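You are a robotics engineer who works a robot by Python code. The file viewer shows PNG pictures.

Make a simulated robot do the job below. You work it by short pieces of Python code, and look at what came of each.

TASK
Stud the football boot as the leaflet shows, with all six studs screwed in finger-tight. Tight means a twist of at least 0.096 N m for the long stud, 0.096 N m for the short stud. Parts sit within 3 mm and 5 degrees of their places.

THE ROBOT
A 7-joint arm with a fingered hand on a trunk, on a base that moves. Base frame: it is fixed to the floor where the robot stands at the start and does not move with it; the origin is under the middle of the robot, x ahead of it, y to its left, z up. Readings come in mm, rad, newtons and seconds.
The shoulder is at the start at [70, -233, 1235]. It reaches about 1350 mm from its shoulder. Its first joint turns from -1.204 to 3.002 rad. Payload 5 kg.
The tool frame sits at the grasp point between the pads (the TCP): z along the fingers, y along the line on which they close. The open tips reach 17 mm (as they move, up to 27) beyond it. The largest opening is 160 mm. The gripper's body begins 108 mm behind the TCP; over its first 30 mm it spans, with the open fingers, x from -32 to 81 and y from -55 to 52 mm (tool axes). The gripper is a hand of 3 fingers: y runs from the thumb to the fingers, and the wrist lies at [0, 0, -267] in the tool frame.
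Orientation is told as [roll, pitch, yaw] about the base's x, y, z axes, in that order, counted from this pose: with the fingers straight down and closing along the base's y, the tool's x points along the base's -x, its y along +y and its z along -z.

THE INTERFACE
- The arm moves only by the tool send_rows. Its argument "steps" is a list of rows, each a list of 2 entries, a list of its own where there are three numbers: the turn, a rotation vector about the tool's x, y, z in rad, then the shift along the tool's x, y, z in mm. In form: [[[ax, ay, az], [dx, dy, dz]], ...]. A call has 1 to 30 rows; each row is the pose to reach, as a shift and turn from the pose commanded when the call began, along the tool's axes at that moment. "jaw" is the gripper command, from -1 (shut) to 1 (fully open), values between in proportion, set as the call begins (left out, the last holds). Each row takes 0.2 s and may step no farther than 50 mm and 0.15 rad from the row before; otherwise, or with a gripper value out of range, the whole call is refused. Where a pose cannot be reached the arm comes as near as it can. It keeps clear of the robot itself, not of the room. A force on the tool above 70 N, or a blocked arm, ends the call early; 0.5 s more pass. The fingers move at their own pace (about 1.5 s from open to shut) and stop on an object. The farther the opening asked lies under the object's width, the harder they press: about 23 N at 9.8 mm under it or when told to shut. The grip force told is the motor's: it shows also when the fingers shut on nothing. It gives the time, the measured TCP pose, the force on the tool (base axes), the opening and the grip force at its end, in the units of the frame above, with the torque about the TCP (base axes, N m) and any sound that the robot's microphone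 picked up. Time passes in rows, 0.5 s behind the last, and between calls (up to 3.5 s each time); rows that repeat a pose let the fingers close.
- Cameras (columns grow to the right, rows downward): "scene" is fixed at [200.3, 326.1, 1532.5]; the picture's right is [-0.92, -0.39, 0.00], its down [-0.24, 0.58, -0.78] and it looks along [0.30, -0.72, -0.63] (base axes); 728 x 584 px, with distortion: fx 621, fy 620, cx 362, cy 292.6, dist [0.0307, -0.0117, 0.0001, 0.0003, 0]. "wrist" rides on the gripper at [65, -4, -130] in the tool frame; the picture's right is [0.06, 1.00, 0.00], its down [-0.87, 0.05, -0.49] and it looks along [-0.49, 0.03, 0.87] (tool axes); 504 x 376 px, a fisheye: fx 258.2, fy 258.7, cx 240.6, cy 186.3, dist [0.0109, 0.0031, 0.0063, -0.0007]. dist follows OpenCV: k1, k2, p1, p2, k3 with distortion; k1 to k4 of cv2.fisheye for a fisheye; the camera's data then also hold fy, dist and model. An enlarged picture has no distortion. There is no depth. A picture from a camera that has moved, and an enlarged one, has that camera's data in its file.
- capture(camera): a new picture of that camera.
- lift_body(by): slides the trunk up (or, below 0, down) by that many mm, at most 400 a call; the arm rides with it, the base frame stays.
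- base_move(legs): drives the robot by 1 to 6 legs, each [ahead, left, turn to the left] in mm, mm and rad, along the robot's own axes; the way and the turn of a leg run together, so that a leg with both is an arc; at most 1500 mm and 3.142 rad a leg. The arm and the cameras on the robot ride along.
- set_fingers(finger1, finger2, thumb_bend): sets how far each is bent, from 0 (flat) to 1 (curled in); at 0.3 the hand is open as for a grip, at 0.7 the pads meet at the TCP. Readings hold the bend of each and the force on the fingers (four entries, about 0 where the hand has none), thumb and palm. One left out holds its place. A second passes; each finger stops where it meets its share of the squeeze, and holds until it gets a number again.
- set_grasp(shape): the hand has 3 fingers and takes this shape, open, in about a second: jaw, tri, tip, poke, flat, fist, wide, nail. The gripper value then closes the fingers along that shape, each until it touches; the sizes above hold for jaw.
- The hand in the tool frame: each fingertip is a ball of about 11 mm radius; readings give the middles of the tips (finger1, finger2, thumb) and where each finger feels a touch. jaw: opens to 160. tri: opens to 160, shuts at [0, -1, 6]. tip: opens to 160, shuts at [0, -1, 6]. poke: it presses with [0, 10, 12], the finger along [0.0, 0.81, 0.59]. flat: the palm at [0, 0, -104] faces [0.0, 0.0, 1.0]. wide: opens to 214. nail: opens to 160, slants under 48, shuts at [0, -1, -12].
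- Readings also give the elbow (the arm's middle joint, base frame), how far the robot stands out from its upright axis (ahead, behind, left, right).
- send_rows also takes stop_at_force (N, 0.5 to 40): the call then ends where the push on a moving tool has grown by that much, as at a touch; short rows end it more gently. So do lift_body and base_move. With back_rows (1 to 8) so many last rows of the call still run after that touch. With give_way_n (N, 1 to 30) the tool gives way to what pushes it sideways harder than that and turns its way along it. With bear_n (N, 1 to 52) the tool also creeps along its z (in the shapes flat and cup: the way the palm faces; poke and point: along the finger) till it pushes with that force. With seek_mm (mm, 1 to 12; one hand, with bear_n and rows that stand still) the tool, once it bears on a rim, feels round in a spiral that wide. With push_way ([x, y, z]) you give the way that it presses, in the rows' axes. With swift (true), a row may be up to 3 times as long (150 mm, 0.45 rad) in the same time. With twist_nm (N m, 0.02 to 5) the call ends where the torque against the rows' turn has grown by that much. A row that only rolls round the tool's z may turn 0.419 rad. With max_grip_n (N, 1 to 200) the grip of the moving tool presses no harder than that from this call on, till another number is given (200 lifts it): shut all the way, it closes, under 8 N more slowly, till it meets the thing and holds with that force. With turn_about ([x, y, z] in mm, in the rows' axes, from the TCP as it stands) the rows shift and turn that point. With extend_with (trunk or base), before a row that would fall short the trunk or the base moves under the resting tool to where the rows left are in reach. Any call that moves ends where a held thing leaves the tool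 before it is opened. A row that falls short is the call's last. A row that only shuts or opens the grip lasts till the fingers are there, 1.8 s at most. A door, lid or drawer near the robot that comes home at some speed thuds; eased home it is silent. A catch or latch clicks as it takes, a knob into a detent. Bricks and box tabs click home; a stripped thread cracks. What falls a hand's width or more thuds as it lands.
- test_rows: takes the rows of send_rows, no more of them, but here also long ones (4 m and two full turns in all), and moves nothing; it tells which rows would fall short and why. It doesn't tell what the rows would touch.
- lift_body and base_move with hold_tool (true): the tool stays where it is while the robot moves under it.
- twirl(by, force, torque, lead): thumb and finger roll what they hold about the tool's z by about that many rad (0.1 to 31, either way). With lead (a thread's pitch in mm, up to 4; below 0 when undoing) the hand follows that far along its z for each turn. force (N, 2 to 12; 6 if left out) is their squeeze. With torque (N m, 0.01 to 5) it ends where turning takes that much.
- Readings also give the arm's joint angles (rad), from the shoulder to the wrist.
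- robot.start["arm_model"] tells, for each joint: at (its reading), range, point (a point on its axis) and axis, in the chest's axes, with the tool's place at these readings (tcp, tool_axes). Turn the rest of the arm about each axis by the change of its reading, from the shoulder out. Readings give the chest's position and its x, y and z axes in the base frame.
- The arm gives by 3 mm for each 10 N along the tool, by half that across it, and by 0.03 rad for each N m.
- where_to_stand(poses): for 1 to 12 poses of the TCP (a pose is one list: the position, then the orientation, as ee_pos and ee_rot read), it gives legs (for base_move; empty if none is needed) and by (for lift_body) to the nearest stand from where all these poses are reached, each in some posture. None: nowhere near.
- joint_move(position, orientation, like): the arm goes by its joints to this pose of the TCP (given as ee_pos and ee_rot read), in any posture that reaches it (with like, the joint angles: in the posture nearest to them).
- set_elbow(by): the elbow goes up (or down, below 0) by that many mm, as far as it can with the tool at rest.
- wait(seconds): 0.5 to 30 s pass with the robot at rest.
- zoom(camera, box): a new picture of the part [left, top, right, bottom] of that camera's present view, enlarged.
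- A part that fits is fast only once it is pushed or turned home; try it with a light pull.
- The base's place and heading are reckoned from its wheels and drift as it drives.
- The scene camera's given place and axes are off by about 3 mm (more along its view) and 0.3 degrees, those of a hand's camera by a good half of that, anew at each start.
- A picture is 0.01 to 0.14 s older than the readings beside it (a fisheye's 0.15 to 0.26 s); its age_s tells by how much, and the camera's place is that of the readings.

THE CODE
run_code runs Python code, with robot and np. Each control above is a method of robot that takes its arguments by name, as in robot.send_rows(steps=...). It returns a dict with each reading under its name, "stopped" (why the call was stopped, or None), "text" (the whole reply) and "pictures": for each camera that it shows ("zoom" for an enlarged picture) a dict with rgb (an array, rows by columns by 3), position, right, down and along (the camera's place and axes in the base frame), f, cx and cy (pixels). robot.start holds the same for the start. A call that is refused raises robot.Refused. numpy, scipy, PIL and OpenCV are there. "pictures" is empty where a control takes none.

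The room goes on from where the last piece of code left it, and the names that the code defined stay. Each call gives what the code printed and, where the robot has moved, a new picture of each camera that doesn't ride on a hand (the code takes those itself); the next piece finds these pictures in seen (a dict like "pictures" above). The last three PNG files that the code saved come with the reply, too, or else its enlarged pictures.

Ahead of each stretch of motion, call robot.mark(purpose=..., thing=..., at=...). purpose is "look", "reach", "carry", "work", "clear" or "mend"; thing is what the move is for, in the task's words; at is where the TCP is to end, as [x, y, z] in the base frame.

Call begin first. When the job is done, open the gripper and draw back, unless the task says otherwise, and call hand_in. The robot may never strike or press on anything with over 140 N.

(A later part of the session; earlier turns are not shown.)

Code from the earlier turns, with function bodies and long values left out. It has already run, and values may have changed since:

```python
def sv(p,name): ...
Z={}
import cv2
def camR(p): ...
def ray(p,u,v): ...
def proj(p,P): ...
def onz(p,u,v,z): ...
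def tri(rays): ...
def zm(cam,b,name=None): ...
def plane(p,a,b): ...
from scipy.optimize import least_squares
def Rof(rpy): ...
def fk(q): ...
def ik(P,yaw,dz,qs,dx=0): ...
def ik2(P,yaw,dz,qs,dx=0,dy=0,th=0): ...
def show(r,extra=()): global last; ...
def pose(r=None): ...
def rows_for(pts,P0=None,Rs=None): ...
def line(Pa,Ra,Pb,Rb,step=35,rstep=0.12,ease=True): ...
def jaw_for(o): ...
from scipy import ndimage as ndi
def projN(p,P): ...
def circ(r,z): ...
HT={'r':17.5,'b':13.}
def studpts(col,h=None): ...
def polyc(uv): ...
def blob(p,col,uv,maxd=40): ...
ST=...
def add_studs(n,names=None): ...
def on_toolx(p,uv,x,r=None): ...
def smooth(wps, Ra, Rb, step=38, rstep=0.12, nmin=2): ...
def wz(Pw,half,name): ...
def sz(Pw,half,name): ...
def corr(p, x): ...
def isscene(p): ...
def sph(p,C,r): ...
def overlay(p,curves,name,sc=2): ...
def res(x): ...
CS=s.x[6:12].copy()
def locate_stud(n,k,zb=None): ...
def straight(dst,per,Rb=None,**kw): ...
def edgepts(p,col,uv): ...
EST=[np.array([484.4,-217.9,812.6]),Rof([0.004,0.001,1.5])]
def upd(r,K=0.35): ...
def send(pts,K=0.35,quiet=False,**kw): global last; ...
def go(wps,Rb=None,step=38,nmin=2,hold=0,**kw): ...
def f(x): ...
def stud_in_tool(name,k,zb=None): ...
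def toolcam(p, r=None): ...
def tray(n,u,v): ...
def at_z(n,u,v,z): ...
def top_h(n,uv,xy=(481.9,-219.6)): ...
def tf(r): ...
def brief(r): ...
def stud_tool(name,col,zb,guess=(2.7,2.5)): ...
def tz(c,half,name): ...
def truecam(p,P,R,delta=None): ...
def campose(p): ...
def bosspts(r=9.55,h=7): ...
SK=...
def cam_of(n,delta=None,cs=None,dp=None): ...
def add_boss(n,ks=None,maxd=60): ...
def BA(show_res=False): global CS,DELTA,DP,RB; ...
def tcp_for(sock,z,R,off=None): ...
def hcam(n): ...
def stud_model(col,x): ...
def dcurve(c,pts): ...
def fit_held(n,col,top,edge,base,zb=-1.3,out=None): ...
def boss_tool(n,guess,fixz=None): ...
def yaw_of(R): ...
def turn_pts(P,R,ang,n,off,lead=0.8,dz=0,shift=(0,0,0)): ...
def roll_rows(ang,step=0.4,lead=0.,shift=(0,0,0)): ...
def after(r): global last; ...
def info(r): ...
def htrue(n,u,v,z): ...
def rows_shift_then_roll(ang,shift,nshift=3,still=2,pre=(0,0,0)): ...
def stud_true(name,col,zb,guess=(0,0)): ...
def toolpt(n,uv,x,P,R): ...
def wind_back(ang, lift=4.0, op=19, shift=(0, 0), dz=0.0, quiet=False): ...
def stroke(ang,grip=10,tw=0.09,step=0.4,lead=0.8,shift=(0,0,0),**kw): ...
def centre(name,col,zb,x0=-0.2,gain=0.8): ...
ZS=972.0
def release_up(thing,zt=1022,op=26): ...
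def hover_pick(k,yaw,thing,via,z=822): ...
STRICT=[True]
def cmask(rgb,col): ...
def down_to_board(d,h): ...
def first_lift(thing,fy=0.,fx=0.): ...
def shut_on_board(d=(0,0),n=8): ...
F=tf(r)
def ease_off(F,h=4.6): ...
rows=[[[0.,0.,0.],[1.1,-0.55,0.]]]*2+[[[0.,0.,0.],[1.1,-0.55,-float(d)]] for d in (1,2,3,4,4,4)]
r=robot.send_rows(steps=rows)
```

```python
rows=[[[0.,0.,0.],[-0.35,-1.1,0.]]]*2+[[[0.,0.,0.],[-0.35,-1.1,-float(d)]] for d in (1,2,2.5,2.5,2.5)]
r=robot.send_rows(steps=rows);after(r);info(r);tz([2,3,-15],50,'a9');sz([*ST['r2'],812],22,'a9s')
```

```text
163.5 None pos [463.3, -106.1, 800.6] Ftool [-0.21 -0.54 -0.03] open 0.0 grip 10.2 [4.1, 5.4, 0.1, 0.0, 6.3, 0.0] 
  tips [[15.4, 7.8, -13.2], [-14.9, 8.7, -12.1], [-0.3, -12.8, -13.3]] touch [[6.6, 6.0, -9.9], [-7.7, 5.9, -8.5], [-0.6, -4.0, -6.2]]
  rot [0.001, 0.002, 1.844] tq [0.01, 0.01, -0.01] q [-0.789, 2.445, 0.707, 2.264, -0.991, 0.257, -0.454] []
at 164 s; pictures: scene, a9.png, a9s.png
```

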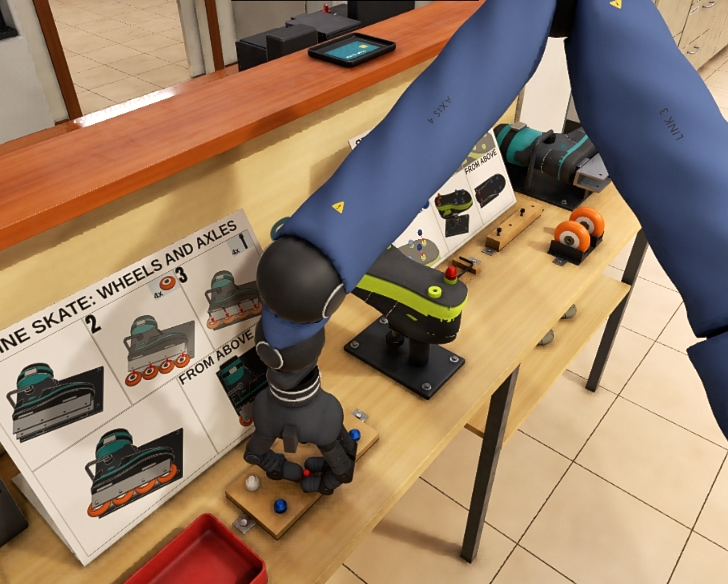

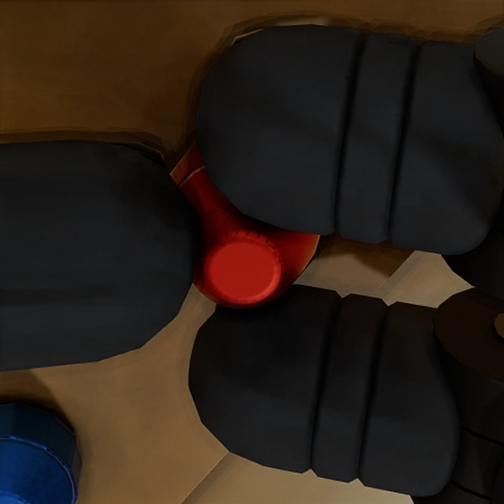

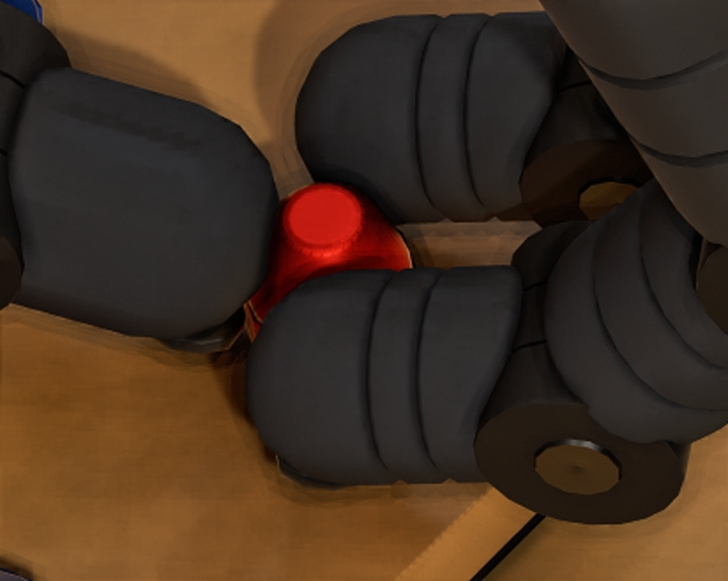

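```python
def same(n1,n2,box=(150,120,340,330)):
    a=cmask(Z[n1]['rgb'],CC[0]);b=cmask(Z[n2]['rgb'],CC[0])
    ca=ndi.center_of_mass(a[box[1]:box[3],box[0]:box[2]]);cb=ndi.center_of_mass(b[box[1]:box[3],box[0]:box[2]])
    return np.array(cb)-np.array(ca)
CC=['r']
rows=[[[0.,0.,0.],[0.,-0.35,-float(d)]] for d in (1,2.5,4.5,7,8)]
r=robot.send_rows(steps=rows);after(r);info(r);tz([2,3,-15],50,'a10');dd=same('a9','a10');print(dd)
def carry(k,yaw,thing,z,via,off):
    Rb=Rof([0,0,yaw]);tg=tcp_for(SK[k],z,Rb,np.array(off,float))
    robot.mark(purpose='carry',thing=thing,at=[float(tg[0]),float(tg[1]),978.])
    pts=smooth([EST[0]]+via+[tg+[0,0,35],tg],EST[1],Rb,step=36)
    t=robot.test_rows(steps=rows_for(pts,*EST))['text']
    if not t.startswith('every row'): raise RuntimeError(t)
    r=send(pts+[pts[-1]],quiet=True);info(r);return r
if abs(dd).max()<6 and r['finger forces'][4]>3:
    r=carry('hL',1.8,'second long (red) stud',994,[EST[0]+[0,0,110],[400,-270,1035]],[0,3,0])
    tz([18,8,5],65,'b1');tz([2,3,-15],50,'b1h');sz(np.array(SK['hL'])+[0,0,14],25,'b1s')
```

```text
164.8 None pos [462.5, -105.8, 808.8] Ftool [ 0.4   0.42 -0.7 ] open 0.0 grip 9.9 [4.1, 5.3, 0.0, 0.1, 6.2, 0.0] 
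  tips [[15.4, 7.8, -13.2], [-14.9, 8.7, -12.1], [-0.3, -12.8, -13.3]] touch [[7.4, 6.1, -10.0], [-7.6, 5.9, -8.6], [-1.1, -3.7, -5.6]]
  rot [0.001, 0.002, 1.844] tq [0.02, -0.02, -0.02] q [-0.775, 2.445, 0.71, 2.265, -0.997, 0.272, -0.454] []
[ 0.236 -0.501]
168.3 None pos [377.3, -360.9, 992.4] Ftool [ 0.07  0.12 -0.1 ] open 0.0 grip 9.5 [4.3, 5.4, 0.1, 0.1, 6.0, 0.1] 
  tips [[15.4, 7.8, -13.2], [-14.9, 8.7, -12.1], [-0.3, -12.8, -13.3]] touch [[8.0, 6.7, -10.2], [-8.0, 5.9, -8.8], [-0.9, -3.8, -6.2]]
  rot [0.004, 0.0, 1.802] tq [0.02, -0.02, -0.02] q [0.007, 2.281, 0.101, 2.206, -1.176, 0.607, -1.005] []
at 168 s; pictures: scene, b1.png, b1h.png, b1s.png
```

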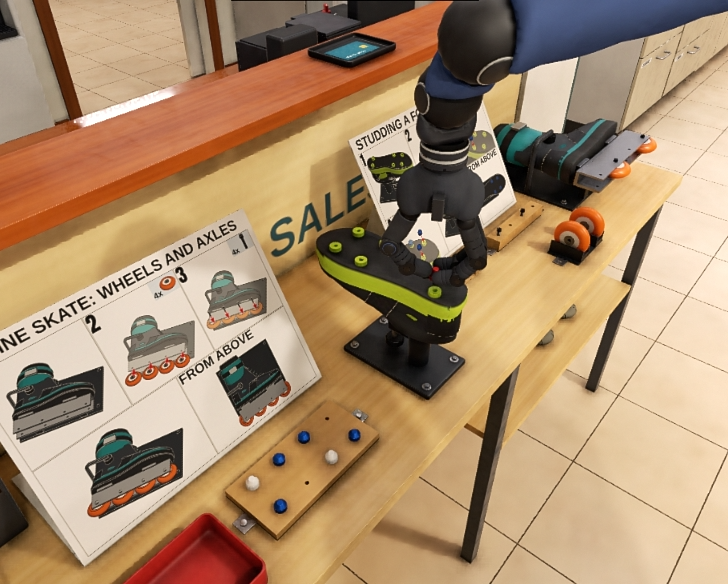

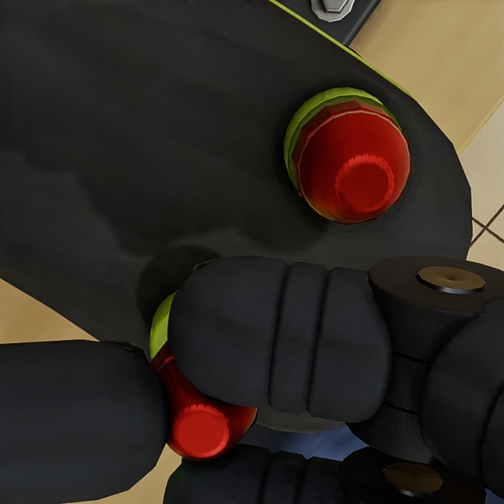

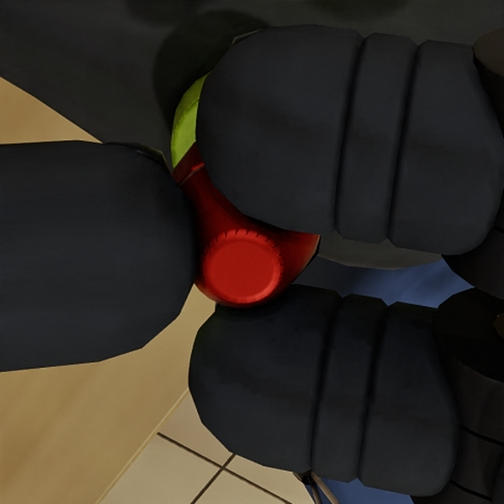

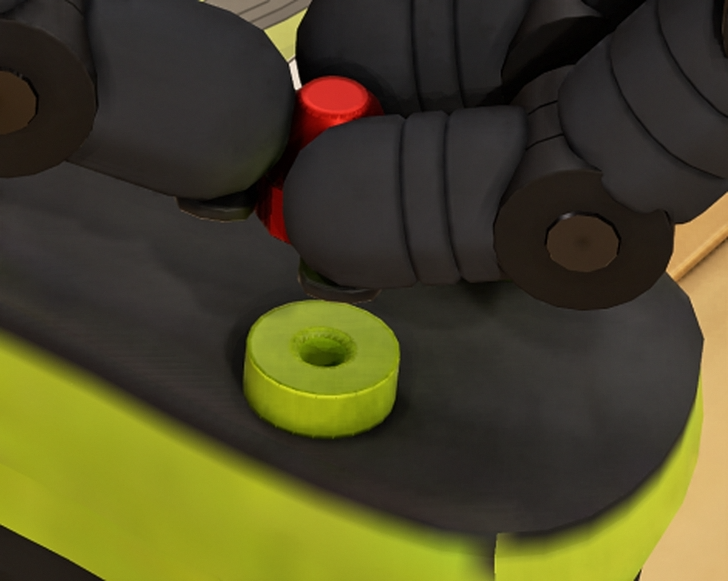

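```python
def scam(n,k,uv):
    # scene camera, shifted so that socket k's hole lands on its pixel
    q=corr(Z[n],CS);o,d=ray(q,*uv);S=np.array(SK[k]);q['position']=o+(S-(o+d*((S-o)@d)));return q
def align(k,col,held,zb0,refs,scene=None,tilt=(0,0)):
    R=Rof([0,0,yaw_of(EST[1])]);qs=scam(scene[0],k,scene[1]) if scene else None
    def top(x): return htrue(*held,x[3]-HT[col])
    def f(x):
        out=list((x[:3]-EST[0])/[2.5,2.5,1.2])+[(x[3]-zb0)/1.2]
        for n,Pw,uv in refs: out+=list((projN(hcam(n),[R.T@(np.array(Pw)-x[:3])])[0]-uv)/1.5)
        if scene: out+=list((projN(qs,[x[:3]+R@top(x)])[0]-scene[2])/2.)
        return np.array(out)
    s=least_squares(f,np.r_[EST[0],zb0]);x=s.x
    t=top(x);tip=t+[tilt[0],tilt[1],HT[col]+6.3];S=R.T@(np.array(SK[k])-x[:3])
    print('hand',x[:3].round(1),'zb',x[3].round(1),'top',t.round(1),'res',s.fun.round(1));print('socket - tip (tool)',(S-tip).round(2))
    return S-tip,t
d,tp=align('hL','r',('b1h',242,269),2.5,[('b1',np.array(SK['hR'])+[0,0,18],(365,184))],('b1s',(323,346),(335,95)),tilt=(0,0.5))
```

```text
hand [ 376.2 -362.4  994.4] zb 4.6 top [ -0.2   3.5 -13.4] res [ 0.4 -1.2  0.8  1.8  2.5  0.   2.9 -0.1]
socket - tip (tool) [-3.94  0.37 11.52]
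at 168 s; pictures: none, as the robot has not moved
```

```python
def nudge(d,n=3):
    d=np.array(d,float);P=EST[0].copy();tg=P+EST[1]@d
    r=send([(P+(tg-P)*s,EST[1]) for s in ([0.45,0.85,1,1] if n==3 else [0.7,1,1])],K=0.15,quiet=True);brief(r);return r
r=nudge([-3.7,0.7,7.5])
tz([18,8,5],65,'b2');tz([4,0,-3],22,'b2z');sz(np.array(SK['hL'])+[0,0,14],25,'b2s')
```

```text
169.3 None pos [373.6, -355.2, 986.9] Ftool [0.54 0.33 0.3 ] open 0.0 grip 9.9 [4.3, 5.4, 0.0, 0.0, 6.0, 0.0] 
  tips [[15.4, 7.8, -13.2], [-14.9, 8.7, -12.1], [-0.3, -12.8, -13.3]] touch [[7.3, 6.1, -9.6], [-8.3, 6.5, -8.9], [-0.8, -4.2, -6.1]]
at 169 s; pictures: scene, b2.png, b2z.png, b2s.png
```

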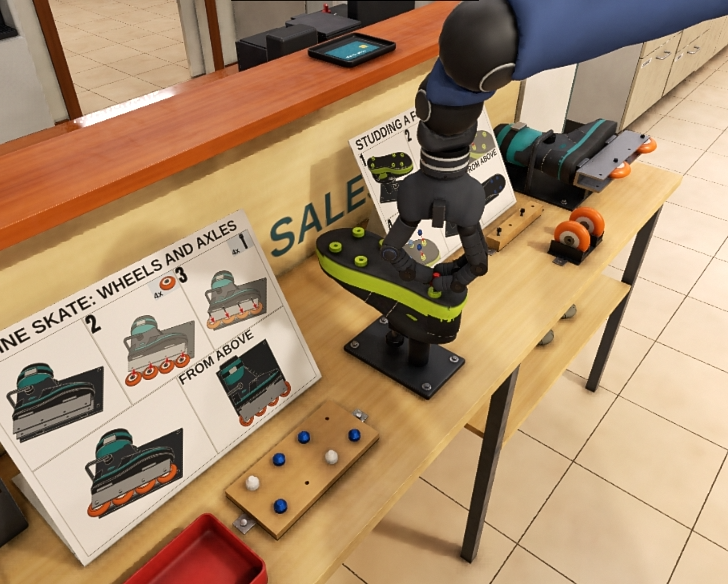

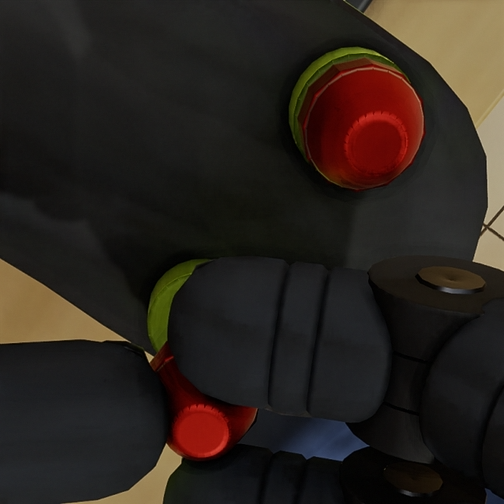

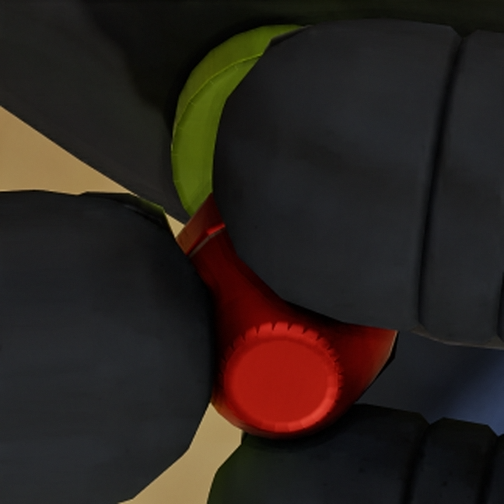

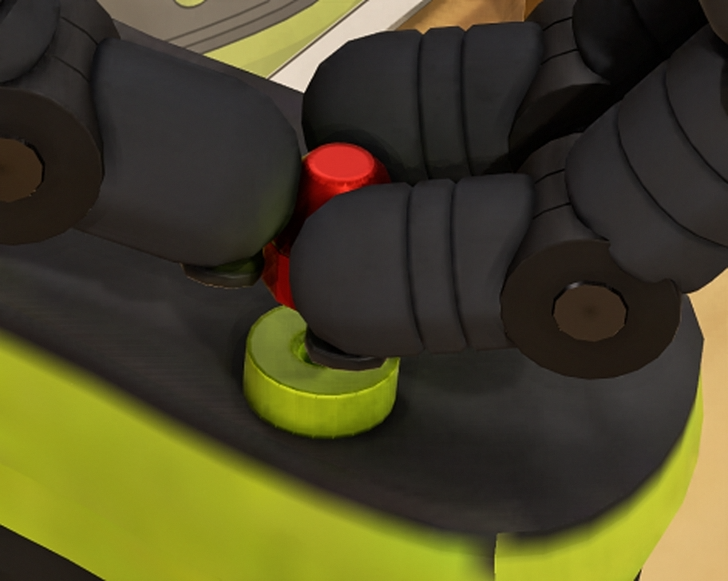

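```python
def align(k,col,held,zb0,refs,scene=None,tilt=(0,0),arc=None):
    R=Rof([0,0,yaw_of(EST[1])]);qs=scam(scene[0],k,scene[1]) if scene else None
    def top(x): return htrue(*held,x[3]-HT[col])
    def f(x):
        out=list((x[:3]-EST[0])/[2.5,2.5,1.5])+[(x[3]-zb0)/1.2]
        for n,Pw,uv in refs: out+=list((projN(hcam(n),[R.T@(np.array(Pw)-x[:3])])[0]-uv)/2.)
        if scene: out+=list((projN(qs,[x[:3]+R@top(x)])[0]-scene[2])/2.)
        if arc: out+=list(dcurve(projN(hcam(arc[0]),(circ(RB,0)+SK[k]-x[:3])@R),np.array(arc[1],float))/4.)
        return np.array(out)
    s=least_squares(f,np.r_[EST[0],zb0]);x=s.x
    t=top(x);tip=t+[tilt[0],tilt[1],HT[col]+6.3];S=R.T@(np.array(SK[k])-x[:3])
    print('hand',x[:3].round(1),'zb',x[3].round(1),'top',t.round(1),'res',s.fun.round(1));print('socket - tip (tool)',(S-tip).round(2))
    return S-tip,t
arc=('b2z',[(176,135),(185,112),(205,85),(230,66),(258,55),(174,170),(184,208)])
for a in (None,arc):
    d,tp=align('hL','r',('b2z',282,381),3.5,[('b2',np.array(SK['hR'])+[0,0,18],(377,146))],('b2s',(323,346),(341,162)),tilt=(0,0.5),arc=a)
d,tp=align('hL','r',('b2z',282,381),3.5,[],('b2s',(323,346),(341,162)),tilt=(0,0.5),arc=arc)
```

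```text
hand [ 373.7 -356.1  987.4] zb 3.3 top [  0.5   3.5 -14.7] res [ 0.  -0.1  0.9 -0.2  0.7  0.1  0.6  0.1]
socket - tip (tool) [ 1.98 -0.68  5.83]
hand [ 374.3 -356.1  989.7] zb 4.9 top [ -0.4   3.5 -13.1] res [ 0.3 -0.1  2.4  1.2  1.3 -1.1 -1.6 -0.3  1.   0.6  0.   0.6  0.9  1.5  1.3]
socket - tip (tool) [ 2.76 -0.15  6.46]
hand [ 374.2 -355.3  988. ] zb 3.4 top [  0.5   3.5 -14.6] res [ 0.3  0.2  1.3 -0.1 -2.5 -0.1  0.8  0.6  0.3  0.   0.2  1.2  0.9]
socket - tip (tool) [2.75 0.07 6.37]
at 169 s; pictures: none, as the robot has not moved
```

```python
r=nudge([2.0,-0.3,3.0])
tz([18,8,5],65,'b3');tz([4,0,-3],22,'b3z');sz(np.array(SK['hL'])+[0,0,14],25,'b3s')
```

```text
170.2 None pos [374.5, -356.8, 983.8] Ftool [ 0.14 -0.17  0.6 ] open 0.0 grip 10.2 [4.3, 5.3, 0.0, 0.1, 6.0, 0.0] 
  tips [[15.4, 7.8, -13.2], [-14.9, 8.7, -12.1], [-0.3, -12.8, -13.3]] touch [[7.7, 5.7, -10.5], [-8.4, 5.5, -8.9], [-1.3, -4.4, -6.6]]
at 170 s; pictures: scene, b3.png, b3z.png, b3s.png
```

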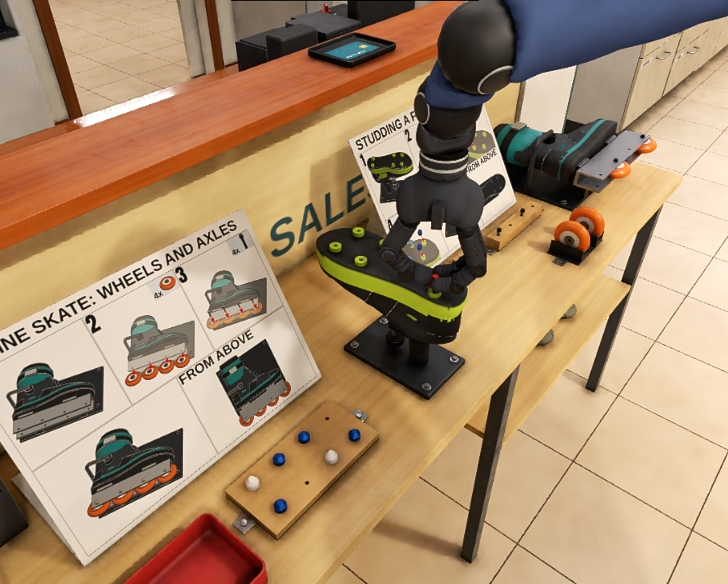

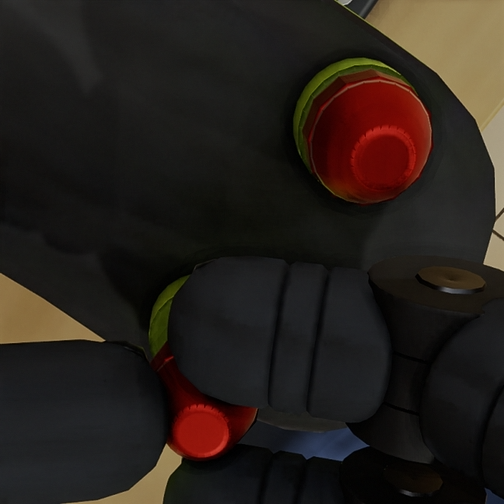

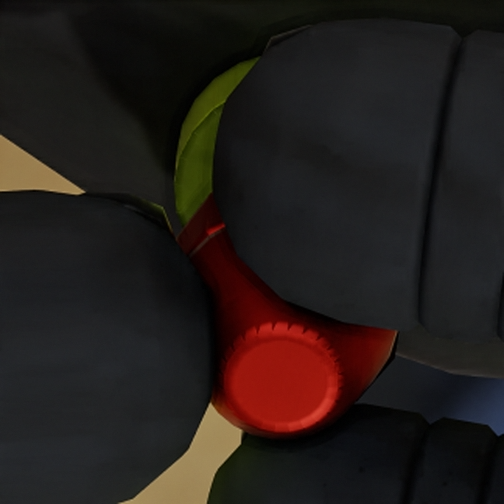

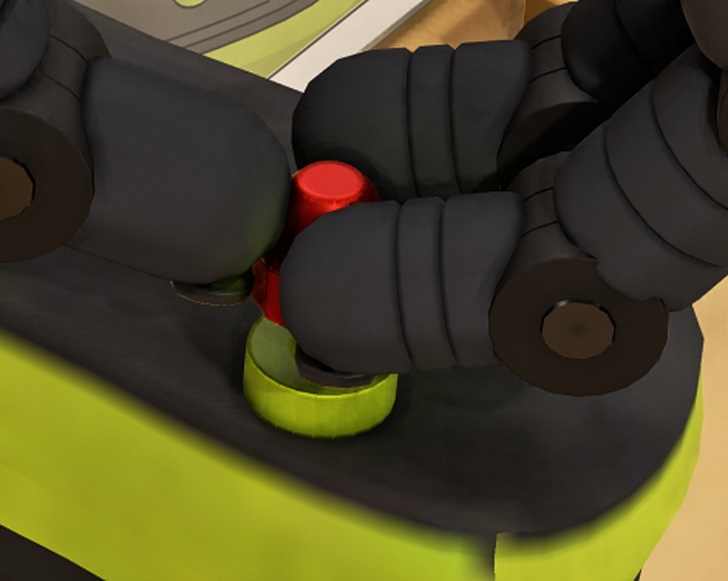

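```python
arc=('b3z',[(176,165),(186,141),(203,119),(224,102),(175,195),(180,220)])
for a in (None,arc):
    d,tp=align('hL','r',('b3z',282,381),3.5,[('b3',np.array(SK['hR'])+[0,0,18],(384,159))],('b3s',(323,346),(331,181)),tilt=(0,0.5),arc=a)
d,tp=align('hL','r',('b3z',282,381),3.5,[],('b3s',(323,346),(331,181)),tilt=(0,0.5),arc=arc)
```

```text
hand [ 374.7 -357.   984.9] zb 4.2 top [  0.    3.5 -13.8] res [ 0.1  0.3  1.1  0.6  1.5  0.2  1.5 -0. ]
socket - tip (tool) [1.43 0.11 2.45]
hand [ 375. -357.  986.] zb 5.0 top [ -0.4   3.5 -13. ] res [ 0.3  0.3  1.9  1.2  1.7 -0.5  0.4 -0.2  0.1  0.1  0.2  0.3  0.8  1.1]
socket - tip (tool) [1.82 0.35 2.76]
hand [ 374.9 -356.   984.2] zb 3.2 top [  0.6   3.5 -14.8] res [ 0.2  0.7  0.7 -0.2 -0.6  0.   0.2  0.1  0.1  0.2  0.4  0.6]
socket - tip (tool) [1.84 0.59 2.68]
at 170 s; pictures: none, as the robot has not moved
```

```python
r=nudge([1.6,0.3,1.0],n=2)
tz([18,8,5],65,'b4');tz([4,0,-3],22,'b4z');sz(np.array(SK['hL'])+[0,0,14],25,'b4s')
def track(n0,n1,uv,half=22,search=45):
    a=cv2.cvtColor(np.asarray(Z[n0]['rgb']).astype(np.uint8),cv2.COLOR_RGB2LAB).astype(np.float32);b=cv2.cvtColor(np.asarray(Z[n1]['rgb']).astype(np.uint8),cv2.COLOR_RGB2LAB).astype(np.float32)
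    u,v=int(uv[0]),int(uv[1]);T=a[max(0,v-half):v+half+1,max(0,u-half):u+half+1];u0,v0=max(0,u-half-search),max(0,v-half-search)
    S=b[v0:v+half+search+1,u0:u+half+search+1];m=cv2.matchTemplate(S,T,cv2.TM_CCOEFF_NORMED);j,i=np.unravel_index(m.argmax(),m.shape)
    return (u0+i+min(u,half)+uv[0]-u,v0+j+min(v,half)+uv[1]-v),float(m.max())
ref,_=track('b3','b4',(384,159),45);stp,_=track('b3s','b4s',(331,181),35);print(ref,stp)
d,tp=align('hL','r',('b4z',282,381),3.5,[('b4',np.array(SK['hR'])+[0,0,18],ref)],('b4s',(323,346),stp),tilt=(0,0.5))
```

```text
170.9 None pos [374.9, -358.0, 983.0] Ftool [-0.28 -0.99 -0.4 ] open 0.0 grip 10.4 [4.3, 5.3, 0.0, 0.0, 6.0, 0.1] 
  tips [[15.4, 7.8, -13.2], [-14.9, 8.7, -12.1], [-0.3, -12.8, -13.3]] touch [[8.4, 6.5, -10.2], [-8.4, 5.7, -9.3], [-1.9, -4.3, -5.8]]
(np.int64(380), np.int64(173)) (np.int64(335), np.int64(176))
hand [ 374.7 -358.6  984.2] zb 3.9 top [  0.2   3.5 -14.1] res [0.1 0.2 1.2 0.4 1.5 0.2 1.4 0. ]
socket - tip (tool) [-0.32 -0.28  1.93]
at 171 s; pictures: scene, b4.png, b4z.png, b4s.png
```

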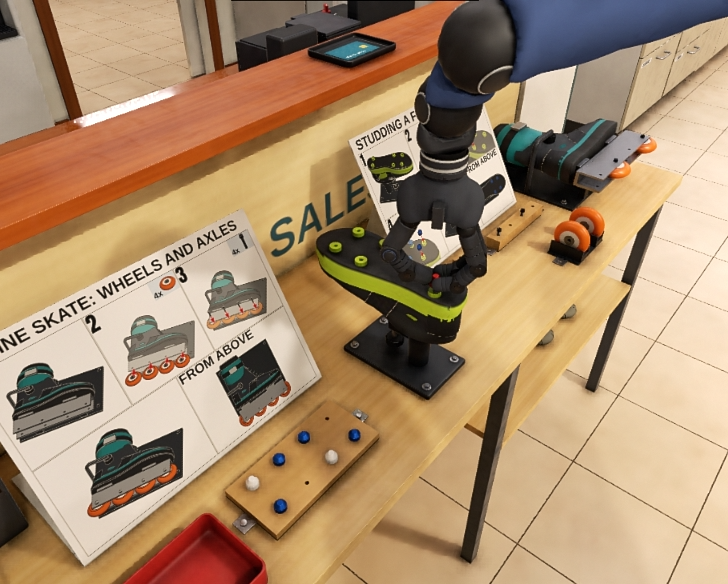

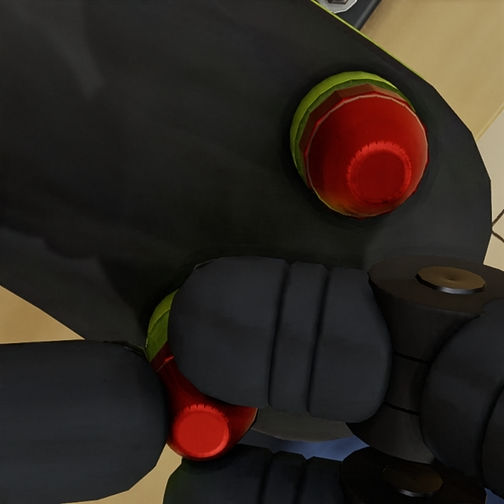

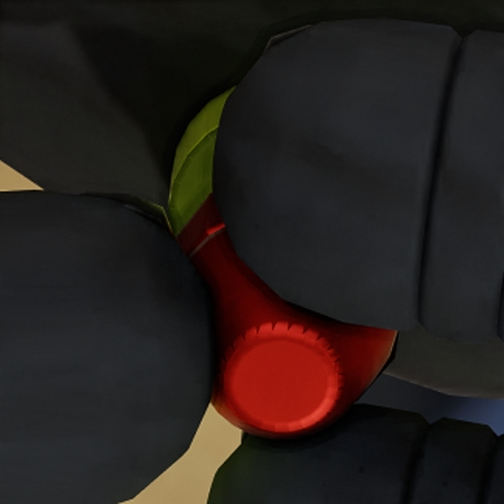

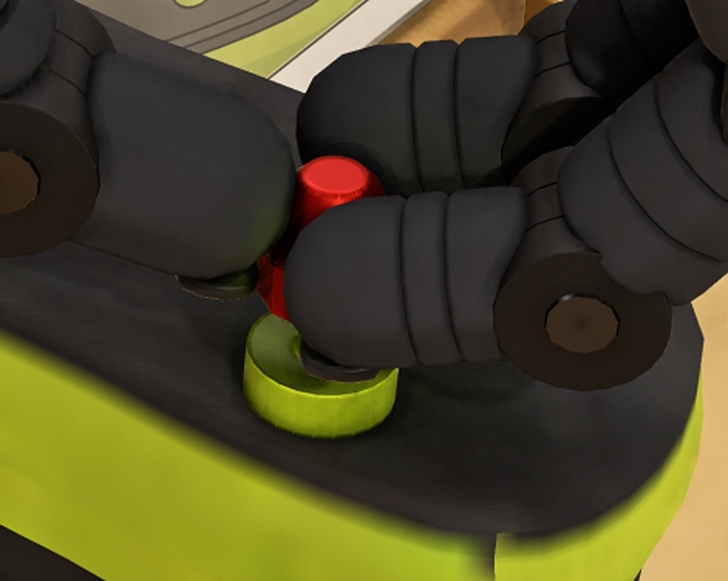

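```python
def insert(d=(0,0),depth=8,f=2.5):
    rows=[[[0.,0.,0.],[float(d[0]),float(d[1]),float(z)]] for z in np.arange(0.7,depth,0.7)]
    r=robot.send_rows(steps=rows,stop_at_force=f);after(r);info(r);return r
r=insert()
tz([4,0,-3],22,'b5z');sz(np.array(SK['hL'])+[0,0,14],25,'b5s')
```

```text
173.0 stopped in row 8: the force on the tool changed by as much as was asked; the commanded pose now lies on the row's line, as far along as the tool got pos [375.4, -359.4, 979.3] Ftool [ 2.76 -2.12 -2.1 ] open 0.0 grip 10.0 [7.4, 5.0, 0.1, 0.0, 7.9, 0.0] 
  tips [[14.9, 6.9, -12.0], [-15.3, 6.5, -13.3], [0.0, -11.8, -13.1]] touch [[7.4, 6.0, -8.7], [-7.0, 6.3, -8.7], [-0.8, -3.6, -2.5]]
  rot [0.002, 0.001, 1.802] tq [0.04, -0.05, -0.02] q [-0.002, 2.267, 0.098, 2.224, -1.166, 0.583, -0.99] []
at 173 s; pictures: scene, b5z.png, b5s.png
```

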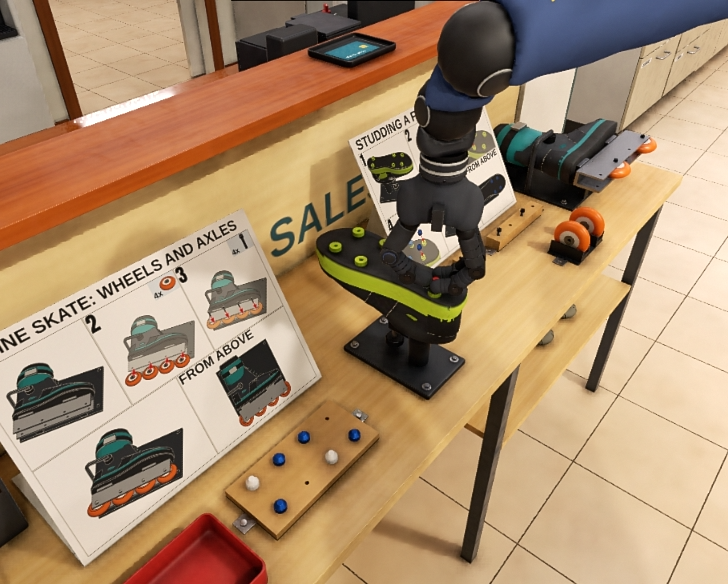

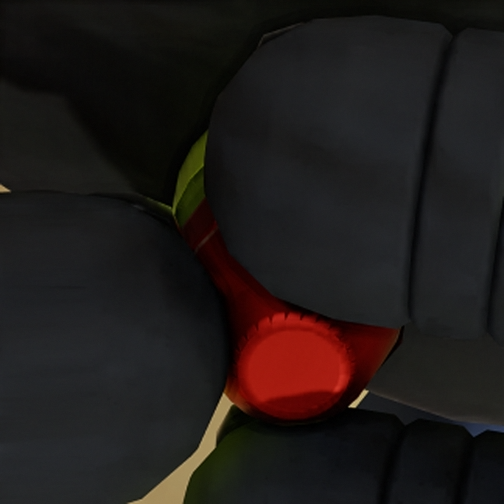

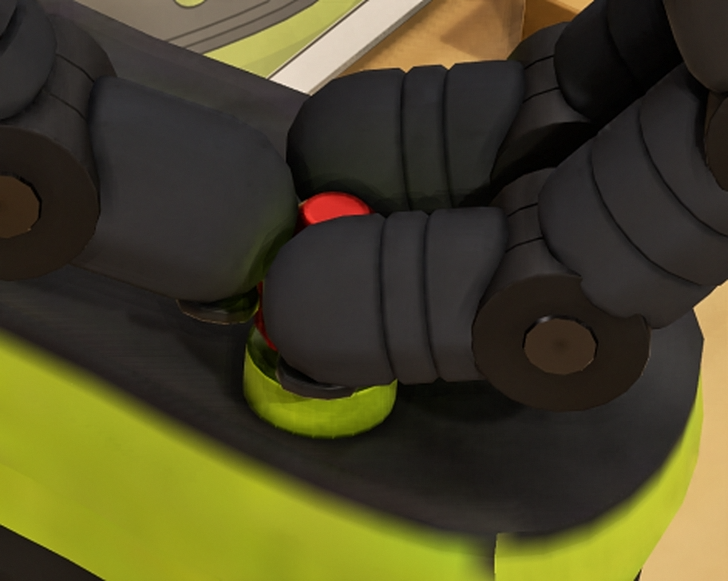

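```python
def height_scene(n,k,hole,uv):
    q=scam(n,k,hole) if hole is not None else corr(Z[n],CS);o,d=ray(q,*uv);S=np.array(SK[k]);t=((S[:2]-o[:2])@d[:2])/(d[:2]@d[:2]);p=o+t*d
    return p[2]-S[2],np.cross(d[:2]/np.linalg.norm(d[:2]),(p-S)[:2])
print(height_scene('b5s','hL',(323,346),(335,211)))
qq=scam('b5s','hL',(323,346));off=qq['position']-corr(Z['b5s'],CS)['position'];print(off)
def hs2(n,k,uv):
    q=corr(Z[n],CS);q['position']=q['position']+off;o,d=ray(q,*uv);S=np.array(SK[k]);t=((S[:2]-o[:2])@d[:2])/(d[:2]@d[:2]);p=o+t*d
    return round(p[2]-S[2],2),round(float(np.cross(d[:2]/np.linalg.norm(d[:2]),(p-S)[:2])),2)
print([hs2(n,'hR',uv) for n,uv in (('X1s',(337,187)),('X2s',(336,191)),('Y11s',(335,207.5)))])
overlay(Z['b5s'],[projN(qq,studpts('r')+SK['hL']+np.array([0,0,3.5]))],'o.png')
```

```text
(np.float64(21.1100156576465), array(0.145))
[ 0.407 -0.965  1.304]
[(np.float64(20.86), 0.43), (np.float64(20.23), 0.5), (np.float64(17.67), 0.39)]
at 173 s; pictures: o.png
```

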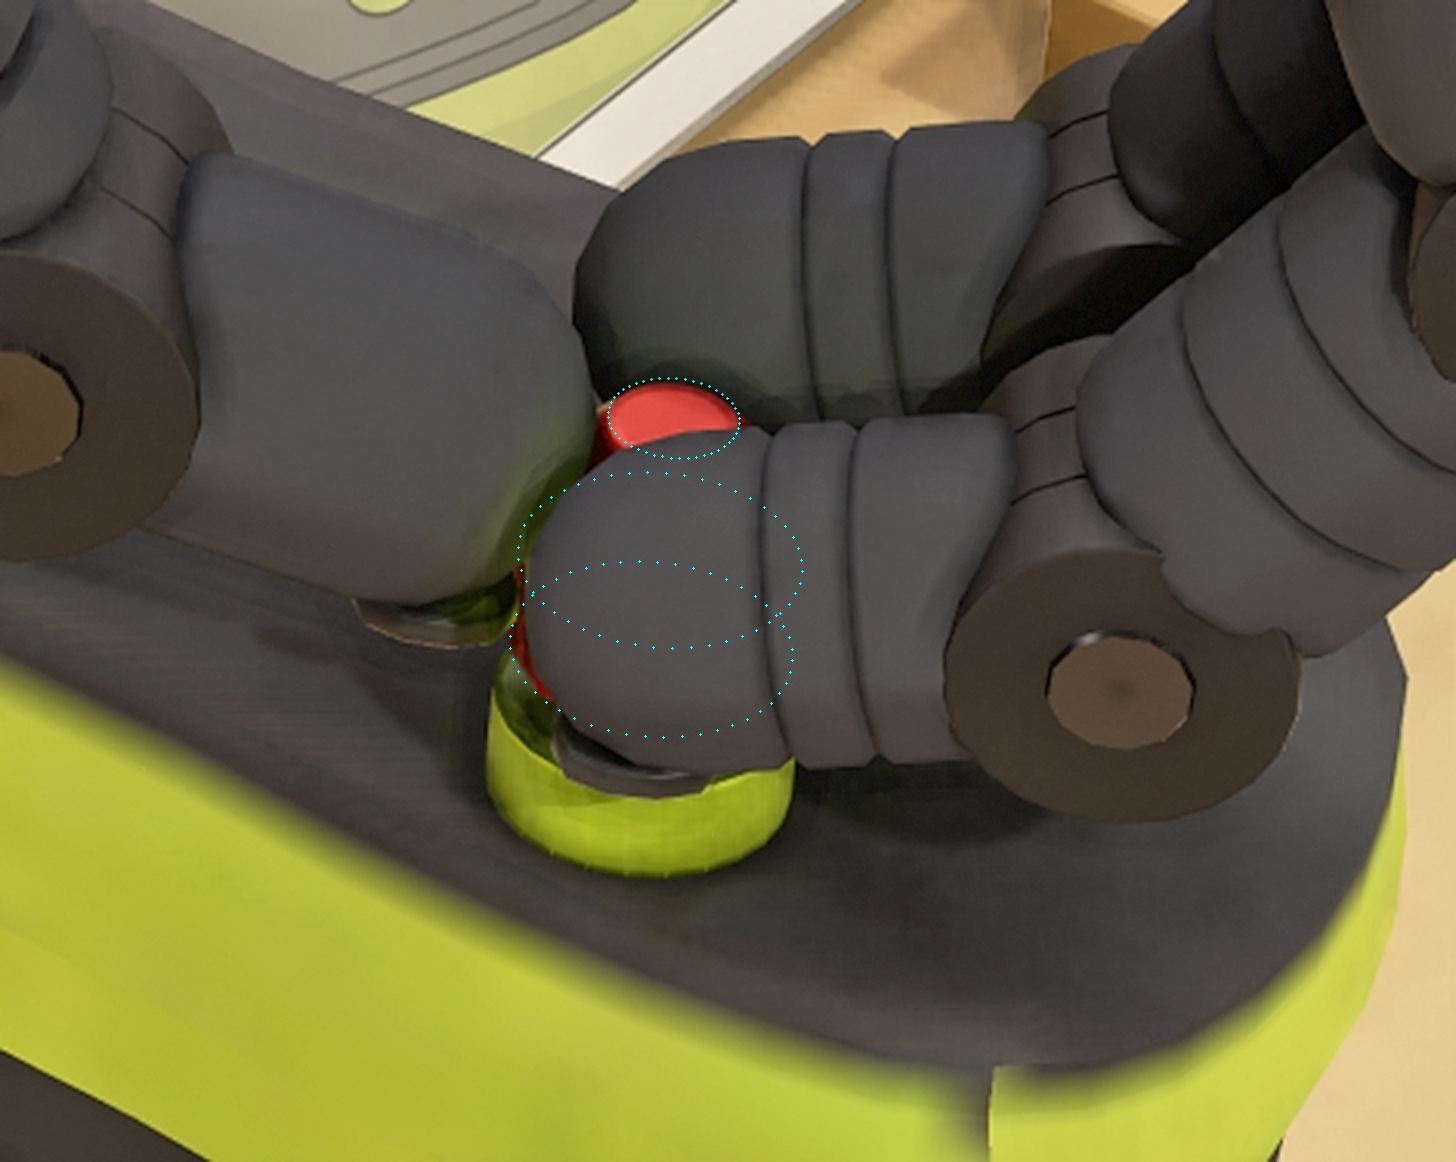

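```python
def start_thread(thing,ang,c,F):
    robot.mark(purpose='work',thing=thing,at=[float(v) for v in EST[0]])
    sh=np.r_[np.clip(F[:2]/2.3,-1.3,1.3),0.2]
    rows=[[[0.,0.,0.],[float(v) for v in sh]]]+[[a,[float(sh[0]),float(sh[1]),float(sh[2]+b[2])]] for a,b in roll_rows(ang,0.28,lead=0.8)]
    r=robot.send_rows(steps=rows,turn_about=[float(c[0]),float(c[1]),0.],twist_nm=0.1);after(r);info(r);return r
r=start_thread('second long (red) stud',1.45,(0,4),tf(r))
tz([4,0,-3],22,'b6z');sz(np.array(SK['hL'])+[0,0,14],25,'b6s')
```

```text
175.1 None pos [372.8, -364.7, 977.5] Ftool [ 3.61 -4.65 -2.4 ] open 0.0 grip 9.5 [6.5, 2.8, 0.1, 0.0, 8.9, 0.0] 
  tips [[14.5, 4.8, -13.6], [-14.2, 4.6, -13.6], [0.3, -11.4, -11.8]] touch [[6.7, 7.0, -9.5], [-6.3, 3.8, -10.2], [1.0, -3.0, -3.1]]
  rot [-0.001, 0.0, 0.35] tq [0.01, -0.04, 0.05] q [0.009, 2.25, 0.094, 2.22, -1.187, 0.578, 0.447] []
at 175 s; pictures: scene, b6z.png, b6s.png
```

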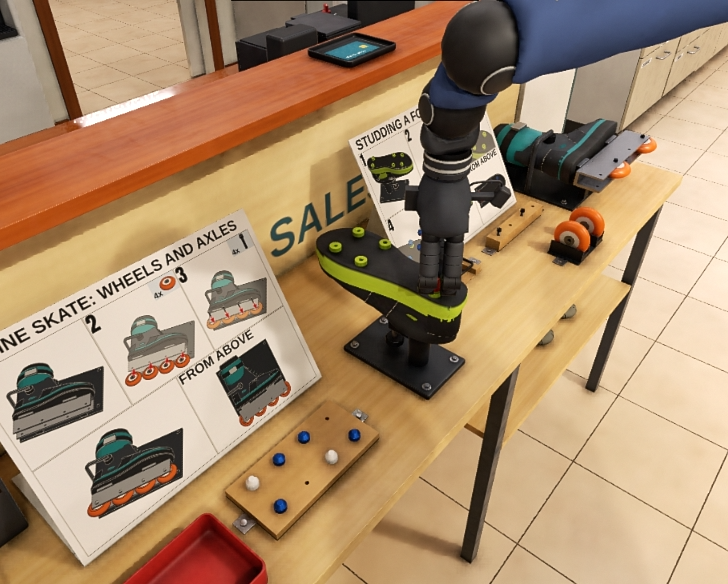

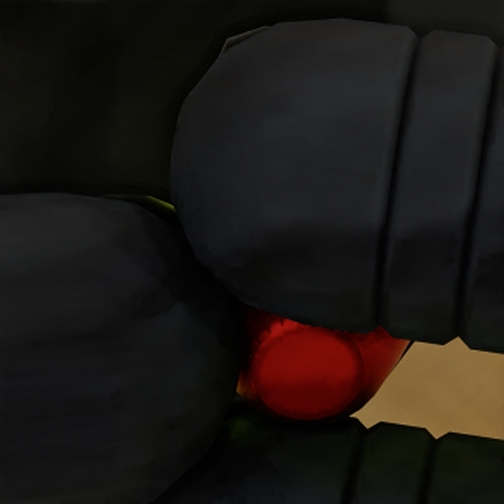

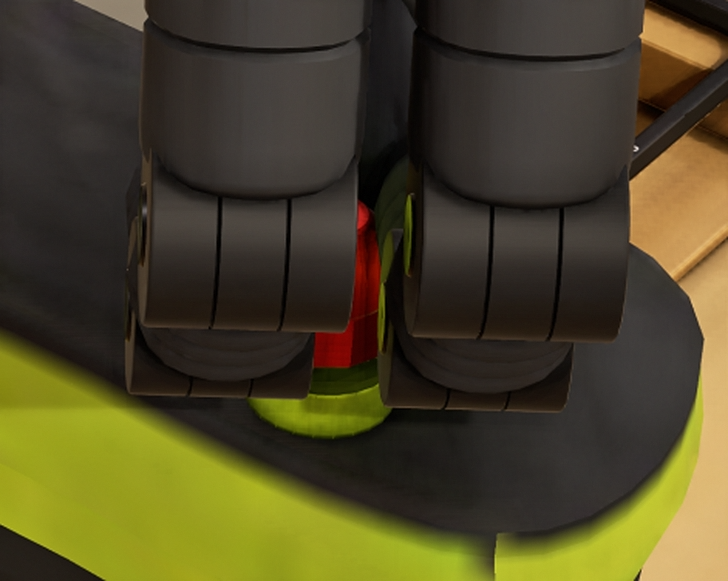

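```python
CO=np.array([0.3,2.6,0.])
def R3(rows): return [[[float(v) for v in a],[float(v) for v in b]] for a,b in rows]
def to_tip(k,yaw,zup,op=24):
    # let go, rise, roll to yaw, change shape
    P,R=EST;ang=(yaw_of(R)-yaw+np.pi)%(2*np.pi)-np.pi if not isinstance(yaw,tuple) else yaw[0]
    h=zup-P[2];rows=[[[0,0,0],[0,0,0]],[[0,0,0],[0,0,-h*0.3]],[[0,0,0],[0,0,-h*0.7]],[[0,0,0.12*np.sign(ang)],[0,0,-h]]]
    a0=0.12*np.sign(ang);rows+=[[[0,0,a0+a[2]],[0,0,-h]] for a,b in roll_rows(ang-a0,0.38)]
    r=robot.send_rows(steps=R3(rows),jaw=jaw_for(op),turn_about=[0,2.6,0]);after(r);info(r)
    r=robot.set_grasp(shape='tip');after(r);return r
r=to_tip('hL',1.72,1012)
STRICT[0]=False
tz([10,3,20],60,'c1');c,a=stud_true('c1','r',EST[0][2]-ZS-3.2,(0,2.6));print(c,a)
sz(np.array(SK['hL'])+[0,0,14],25,'c1s')
```

```text
179.0 None pos [376.9, -362.5, 1013.9] Ftool [0.26 0.95 0.21] open 22.9 grip 0.1 [0.0, 0.1, 0.1, 0.0, 0.0, 0.0] 
  tips [[14.7, 22.9, -11.9], [-15.0, 23.0, -11.8], [-0.6, -24.0, -12.8]] touch None
  rot [0.009, -0.001, 1.727] tq [0.02, -0.01, 0.0] q [0.037, 2.356, 0.052, 2.19, -1.117, 0.667, -0.942] []
[-2.813  3.653] 0.9566089694512663
at 180 s; pictures: scene, c1.png, c1s.png
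```

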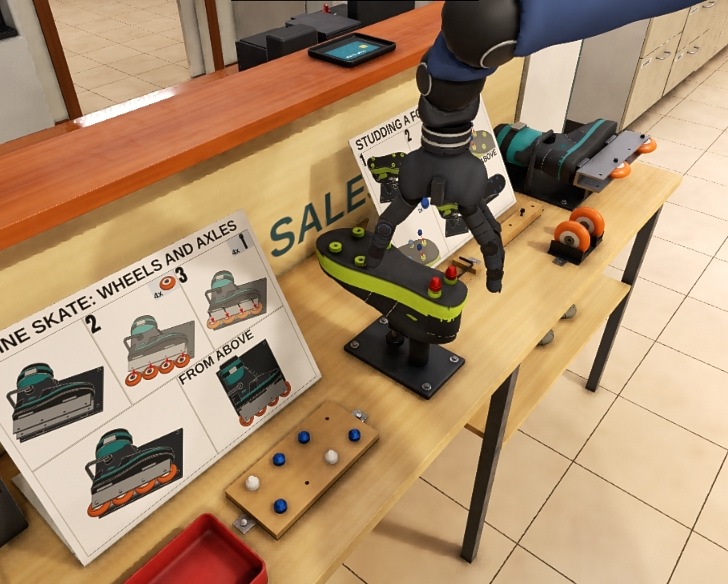

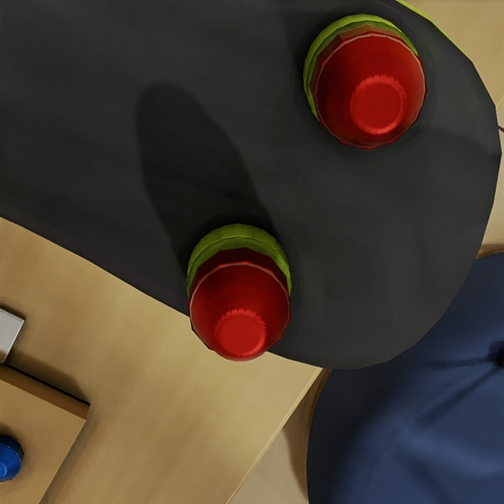

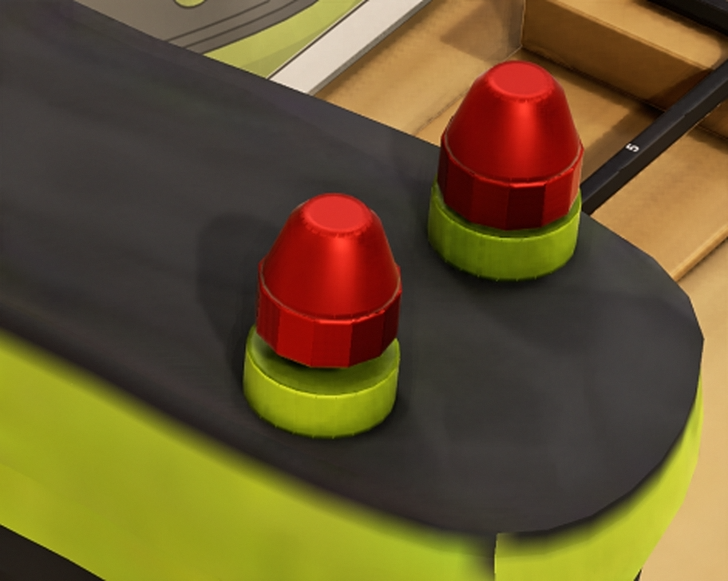

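```python
def lower_to_collar(d,h):
    rows=[[[0,0,0],[d[0]*min(1,(i+1)/3),d[1]*min(1,(i+1)/3),h*s]] for i,s in enumerate((0.03,0.08,0.16,0.28,0.45,0.68,0.9,1.))]
    r=robot.send_rows(steps=R3(rows),jaw=jaw_for(18));after(r);info(r);return r
def centre(name,col,zb,tgt=(0.0,2.6),gain=0.9):
    tz([4,2,0],45,name);c,a=stud_true(name,col,zb,tgt);print('  stud in tool',c.round(2),round(a,2))
    d=(c-tgt)*gain
    if not(0.75<a<1.2) or np.linalg.norm(d)>3.2: raise RuntimeError('check')
    return np.array([d[0],d[1],0.])
def stroke(ang,shift,grip=11,tw=0.08,step=0.4,lead=0.8):
    sh=np.array(shift,float)
    rows=[[[0,0,0],sh]]*2+[[a,sh+b] for a,b in roll_rows(ang,step,lead=lead)]
    r=robot.send_rows(steps=R3(rows),jaw=-1,max_grip_n=grip,twist_nm=tw,turn_about=[float(v) for v in CO]);after(r);info(r);return r
def wind(ang,lift,dz=0.,op=18,shift=(0,0)):
    sx,sy=shift
    rows=[[[0,0,0],[0,0,0]],[[0,0,-0.05],[sx,sy,-lift*0.5]],[[0,0,-0.19],[sx,sy,-lift]]]
    rem=ang-0.38;n=int(np.ceil(rem/0.41))
    rows+=[[[0,0,-0.19-rem*(i+1)/n],[sx,sy,-lift]] for i in range(n)]
    rows+=[[[0,0,-(ang-0.05)],[sx,sy,-lift*0.5+dz*0.5]],[[0,0,-ang],[sx,sy,dz]]]
    r=robot.send_rows(steps=R3(rows),jaw=jaw_for(op),turn_about=[float(v) for v in CO]);after(r)
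    print(r['t'],'back',r['stopped'],r['ee_pos'],r['ee_rot'],r['finger forces'],r['joint angles']);return r
robot.mark(purpose='work',thing='second long (red) stud',at=[374,-359,988])
r=lower_to_collar(c-[0,2.6],25.)
sh=centre('c2','r',12.7)
r=stroke(3.7,sh)
sz(np.array(SK['hL'])+[0,0,14],25,'c3s')
```

```text
182.0 None pos [374.5, -358.6, 986.2] Ftool [ 0.33 -0.85 -0.81] open 37.8 grip 0.2 [0.0, 0.1, 0.1, 0.0, 0.1, 0.0] 
  tips [[14.8, 24.1, 6.7], [-15.0, 24.1, 6.4], [0.4, -38.4, 4.8]] touch None
  rot [0.007, -0.003, 1.723] tq [-0.01, 0.01, -0.01] q [0.014, 2.328, 0.047, 2.218, -1.1, 0.616, -0.911] []
  stud in tool [-0.3   2.77] 0.98
186.2 None pos [367.2, -359.1, 986.8] Ftool [-1.71  0.08 -0.6 ] open 3.2 grip 10.7 [8.0, 6.8, 0.0, 0.1, 9.7, 0.0] 
  tips [[14.9, 10.9, 7.4], [-14.6, 10.5, 5.8], [0.5, -14.7, 4.9]] touch [[8.4, 7.6, 6.4], [-6.5, 7.1, 5.7], [-0.1, -6.1, 5.2]]
  rot [-0.002, -0.001, -1.98] tq [-0.04, 0.0, 0.02] q [0.01, 2.22, 0.145, 2.227, -1.246, 0.585, 2.78] []
at 186 s; pictures: scene, c2.png, c3s.png
```

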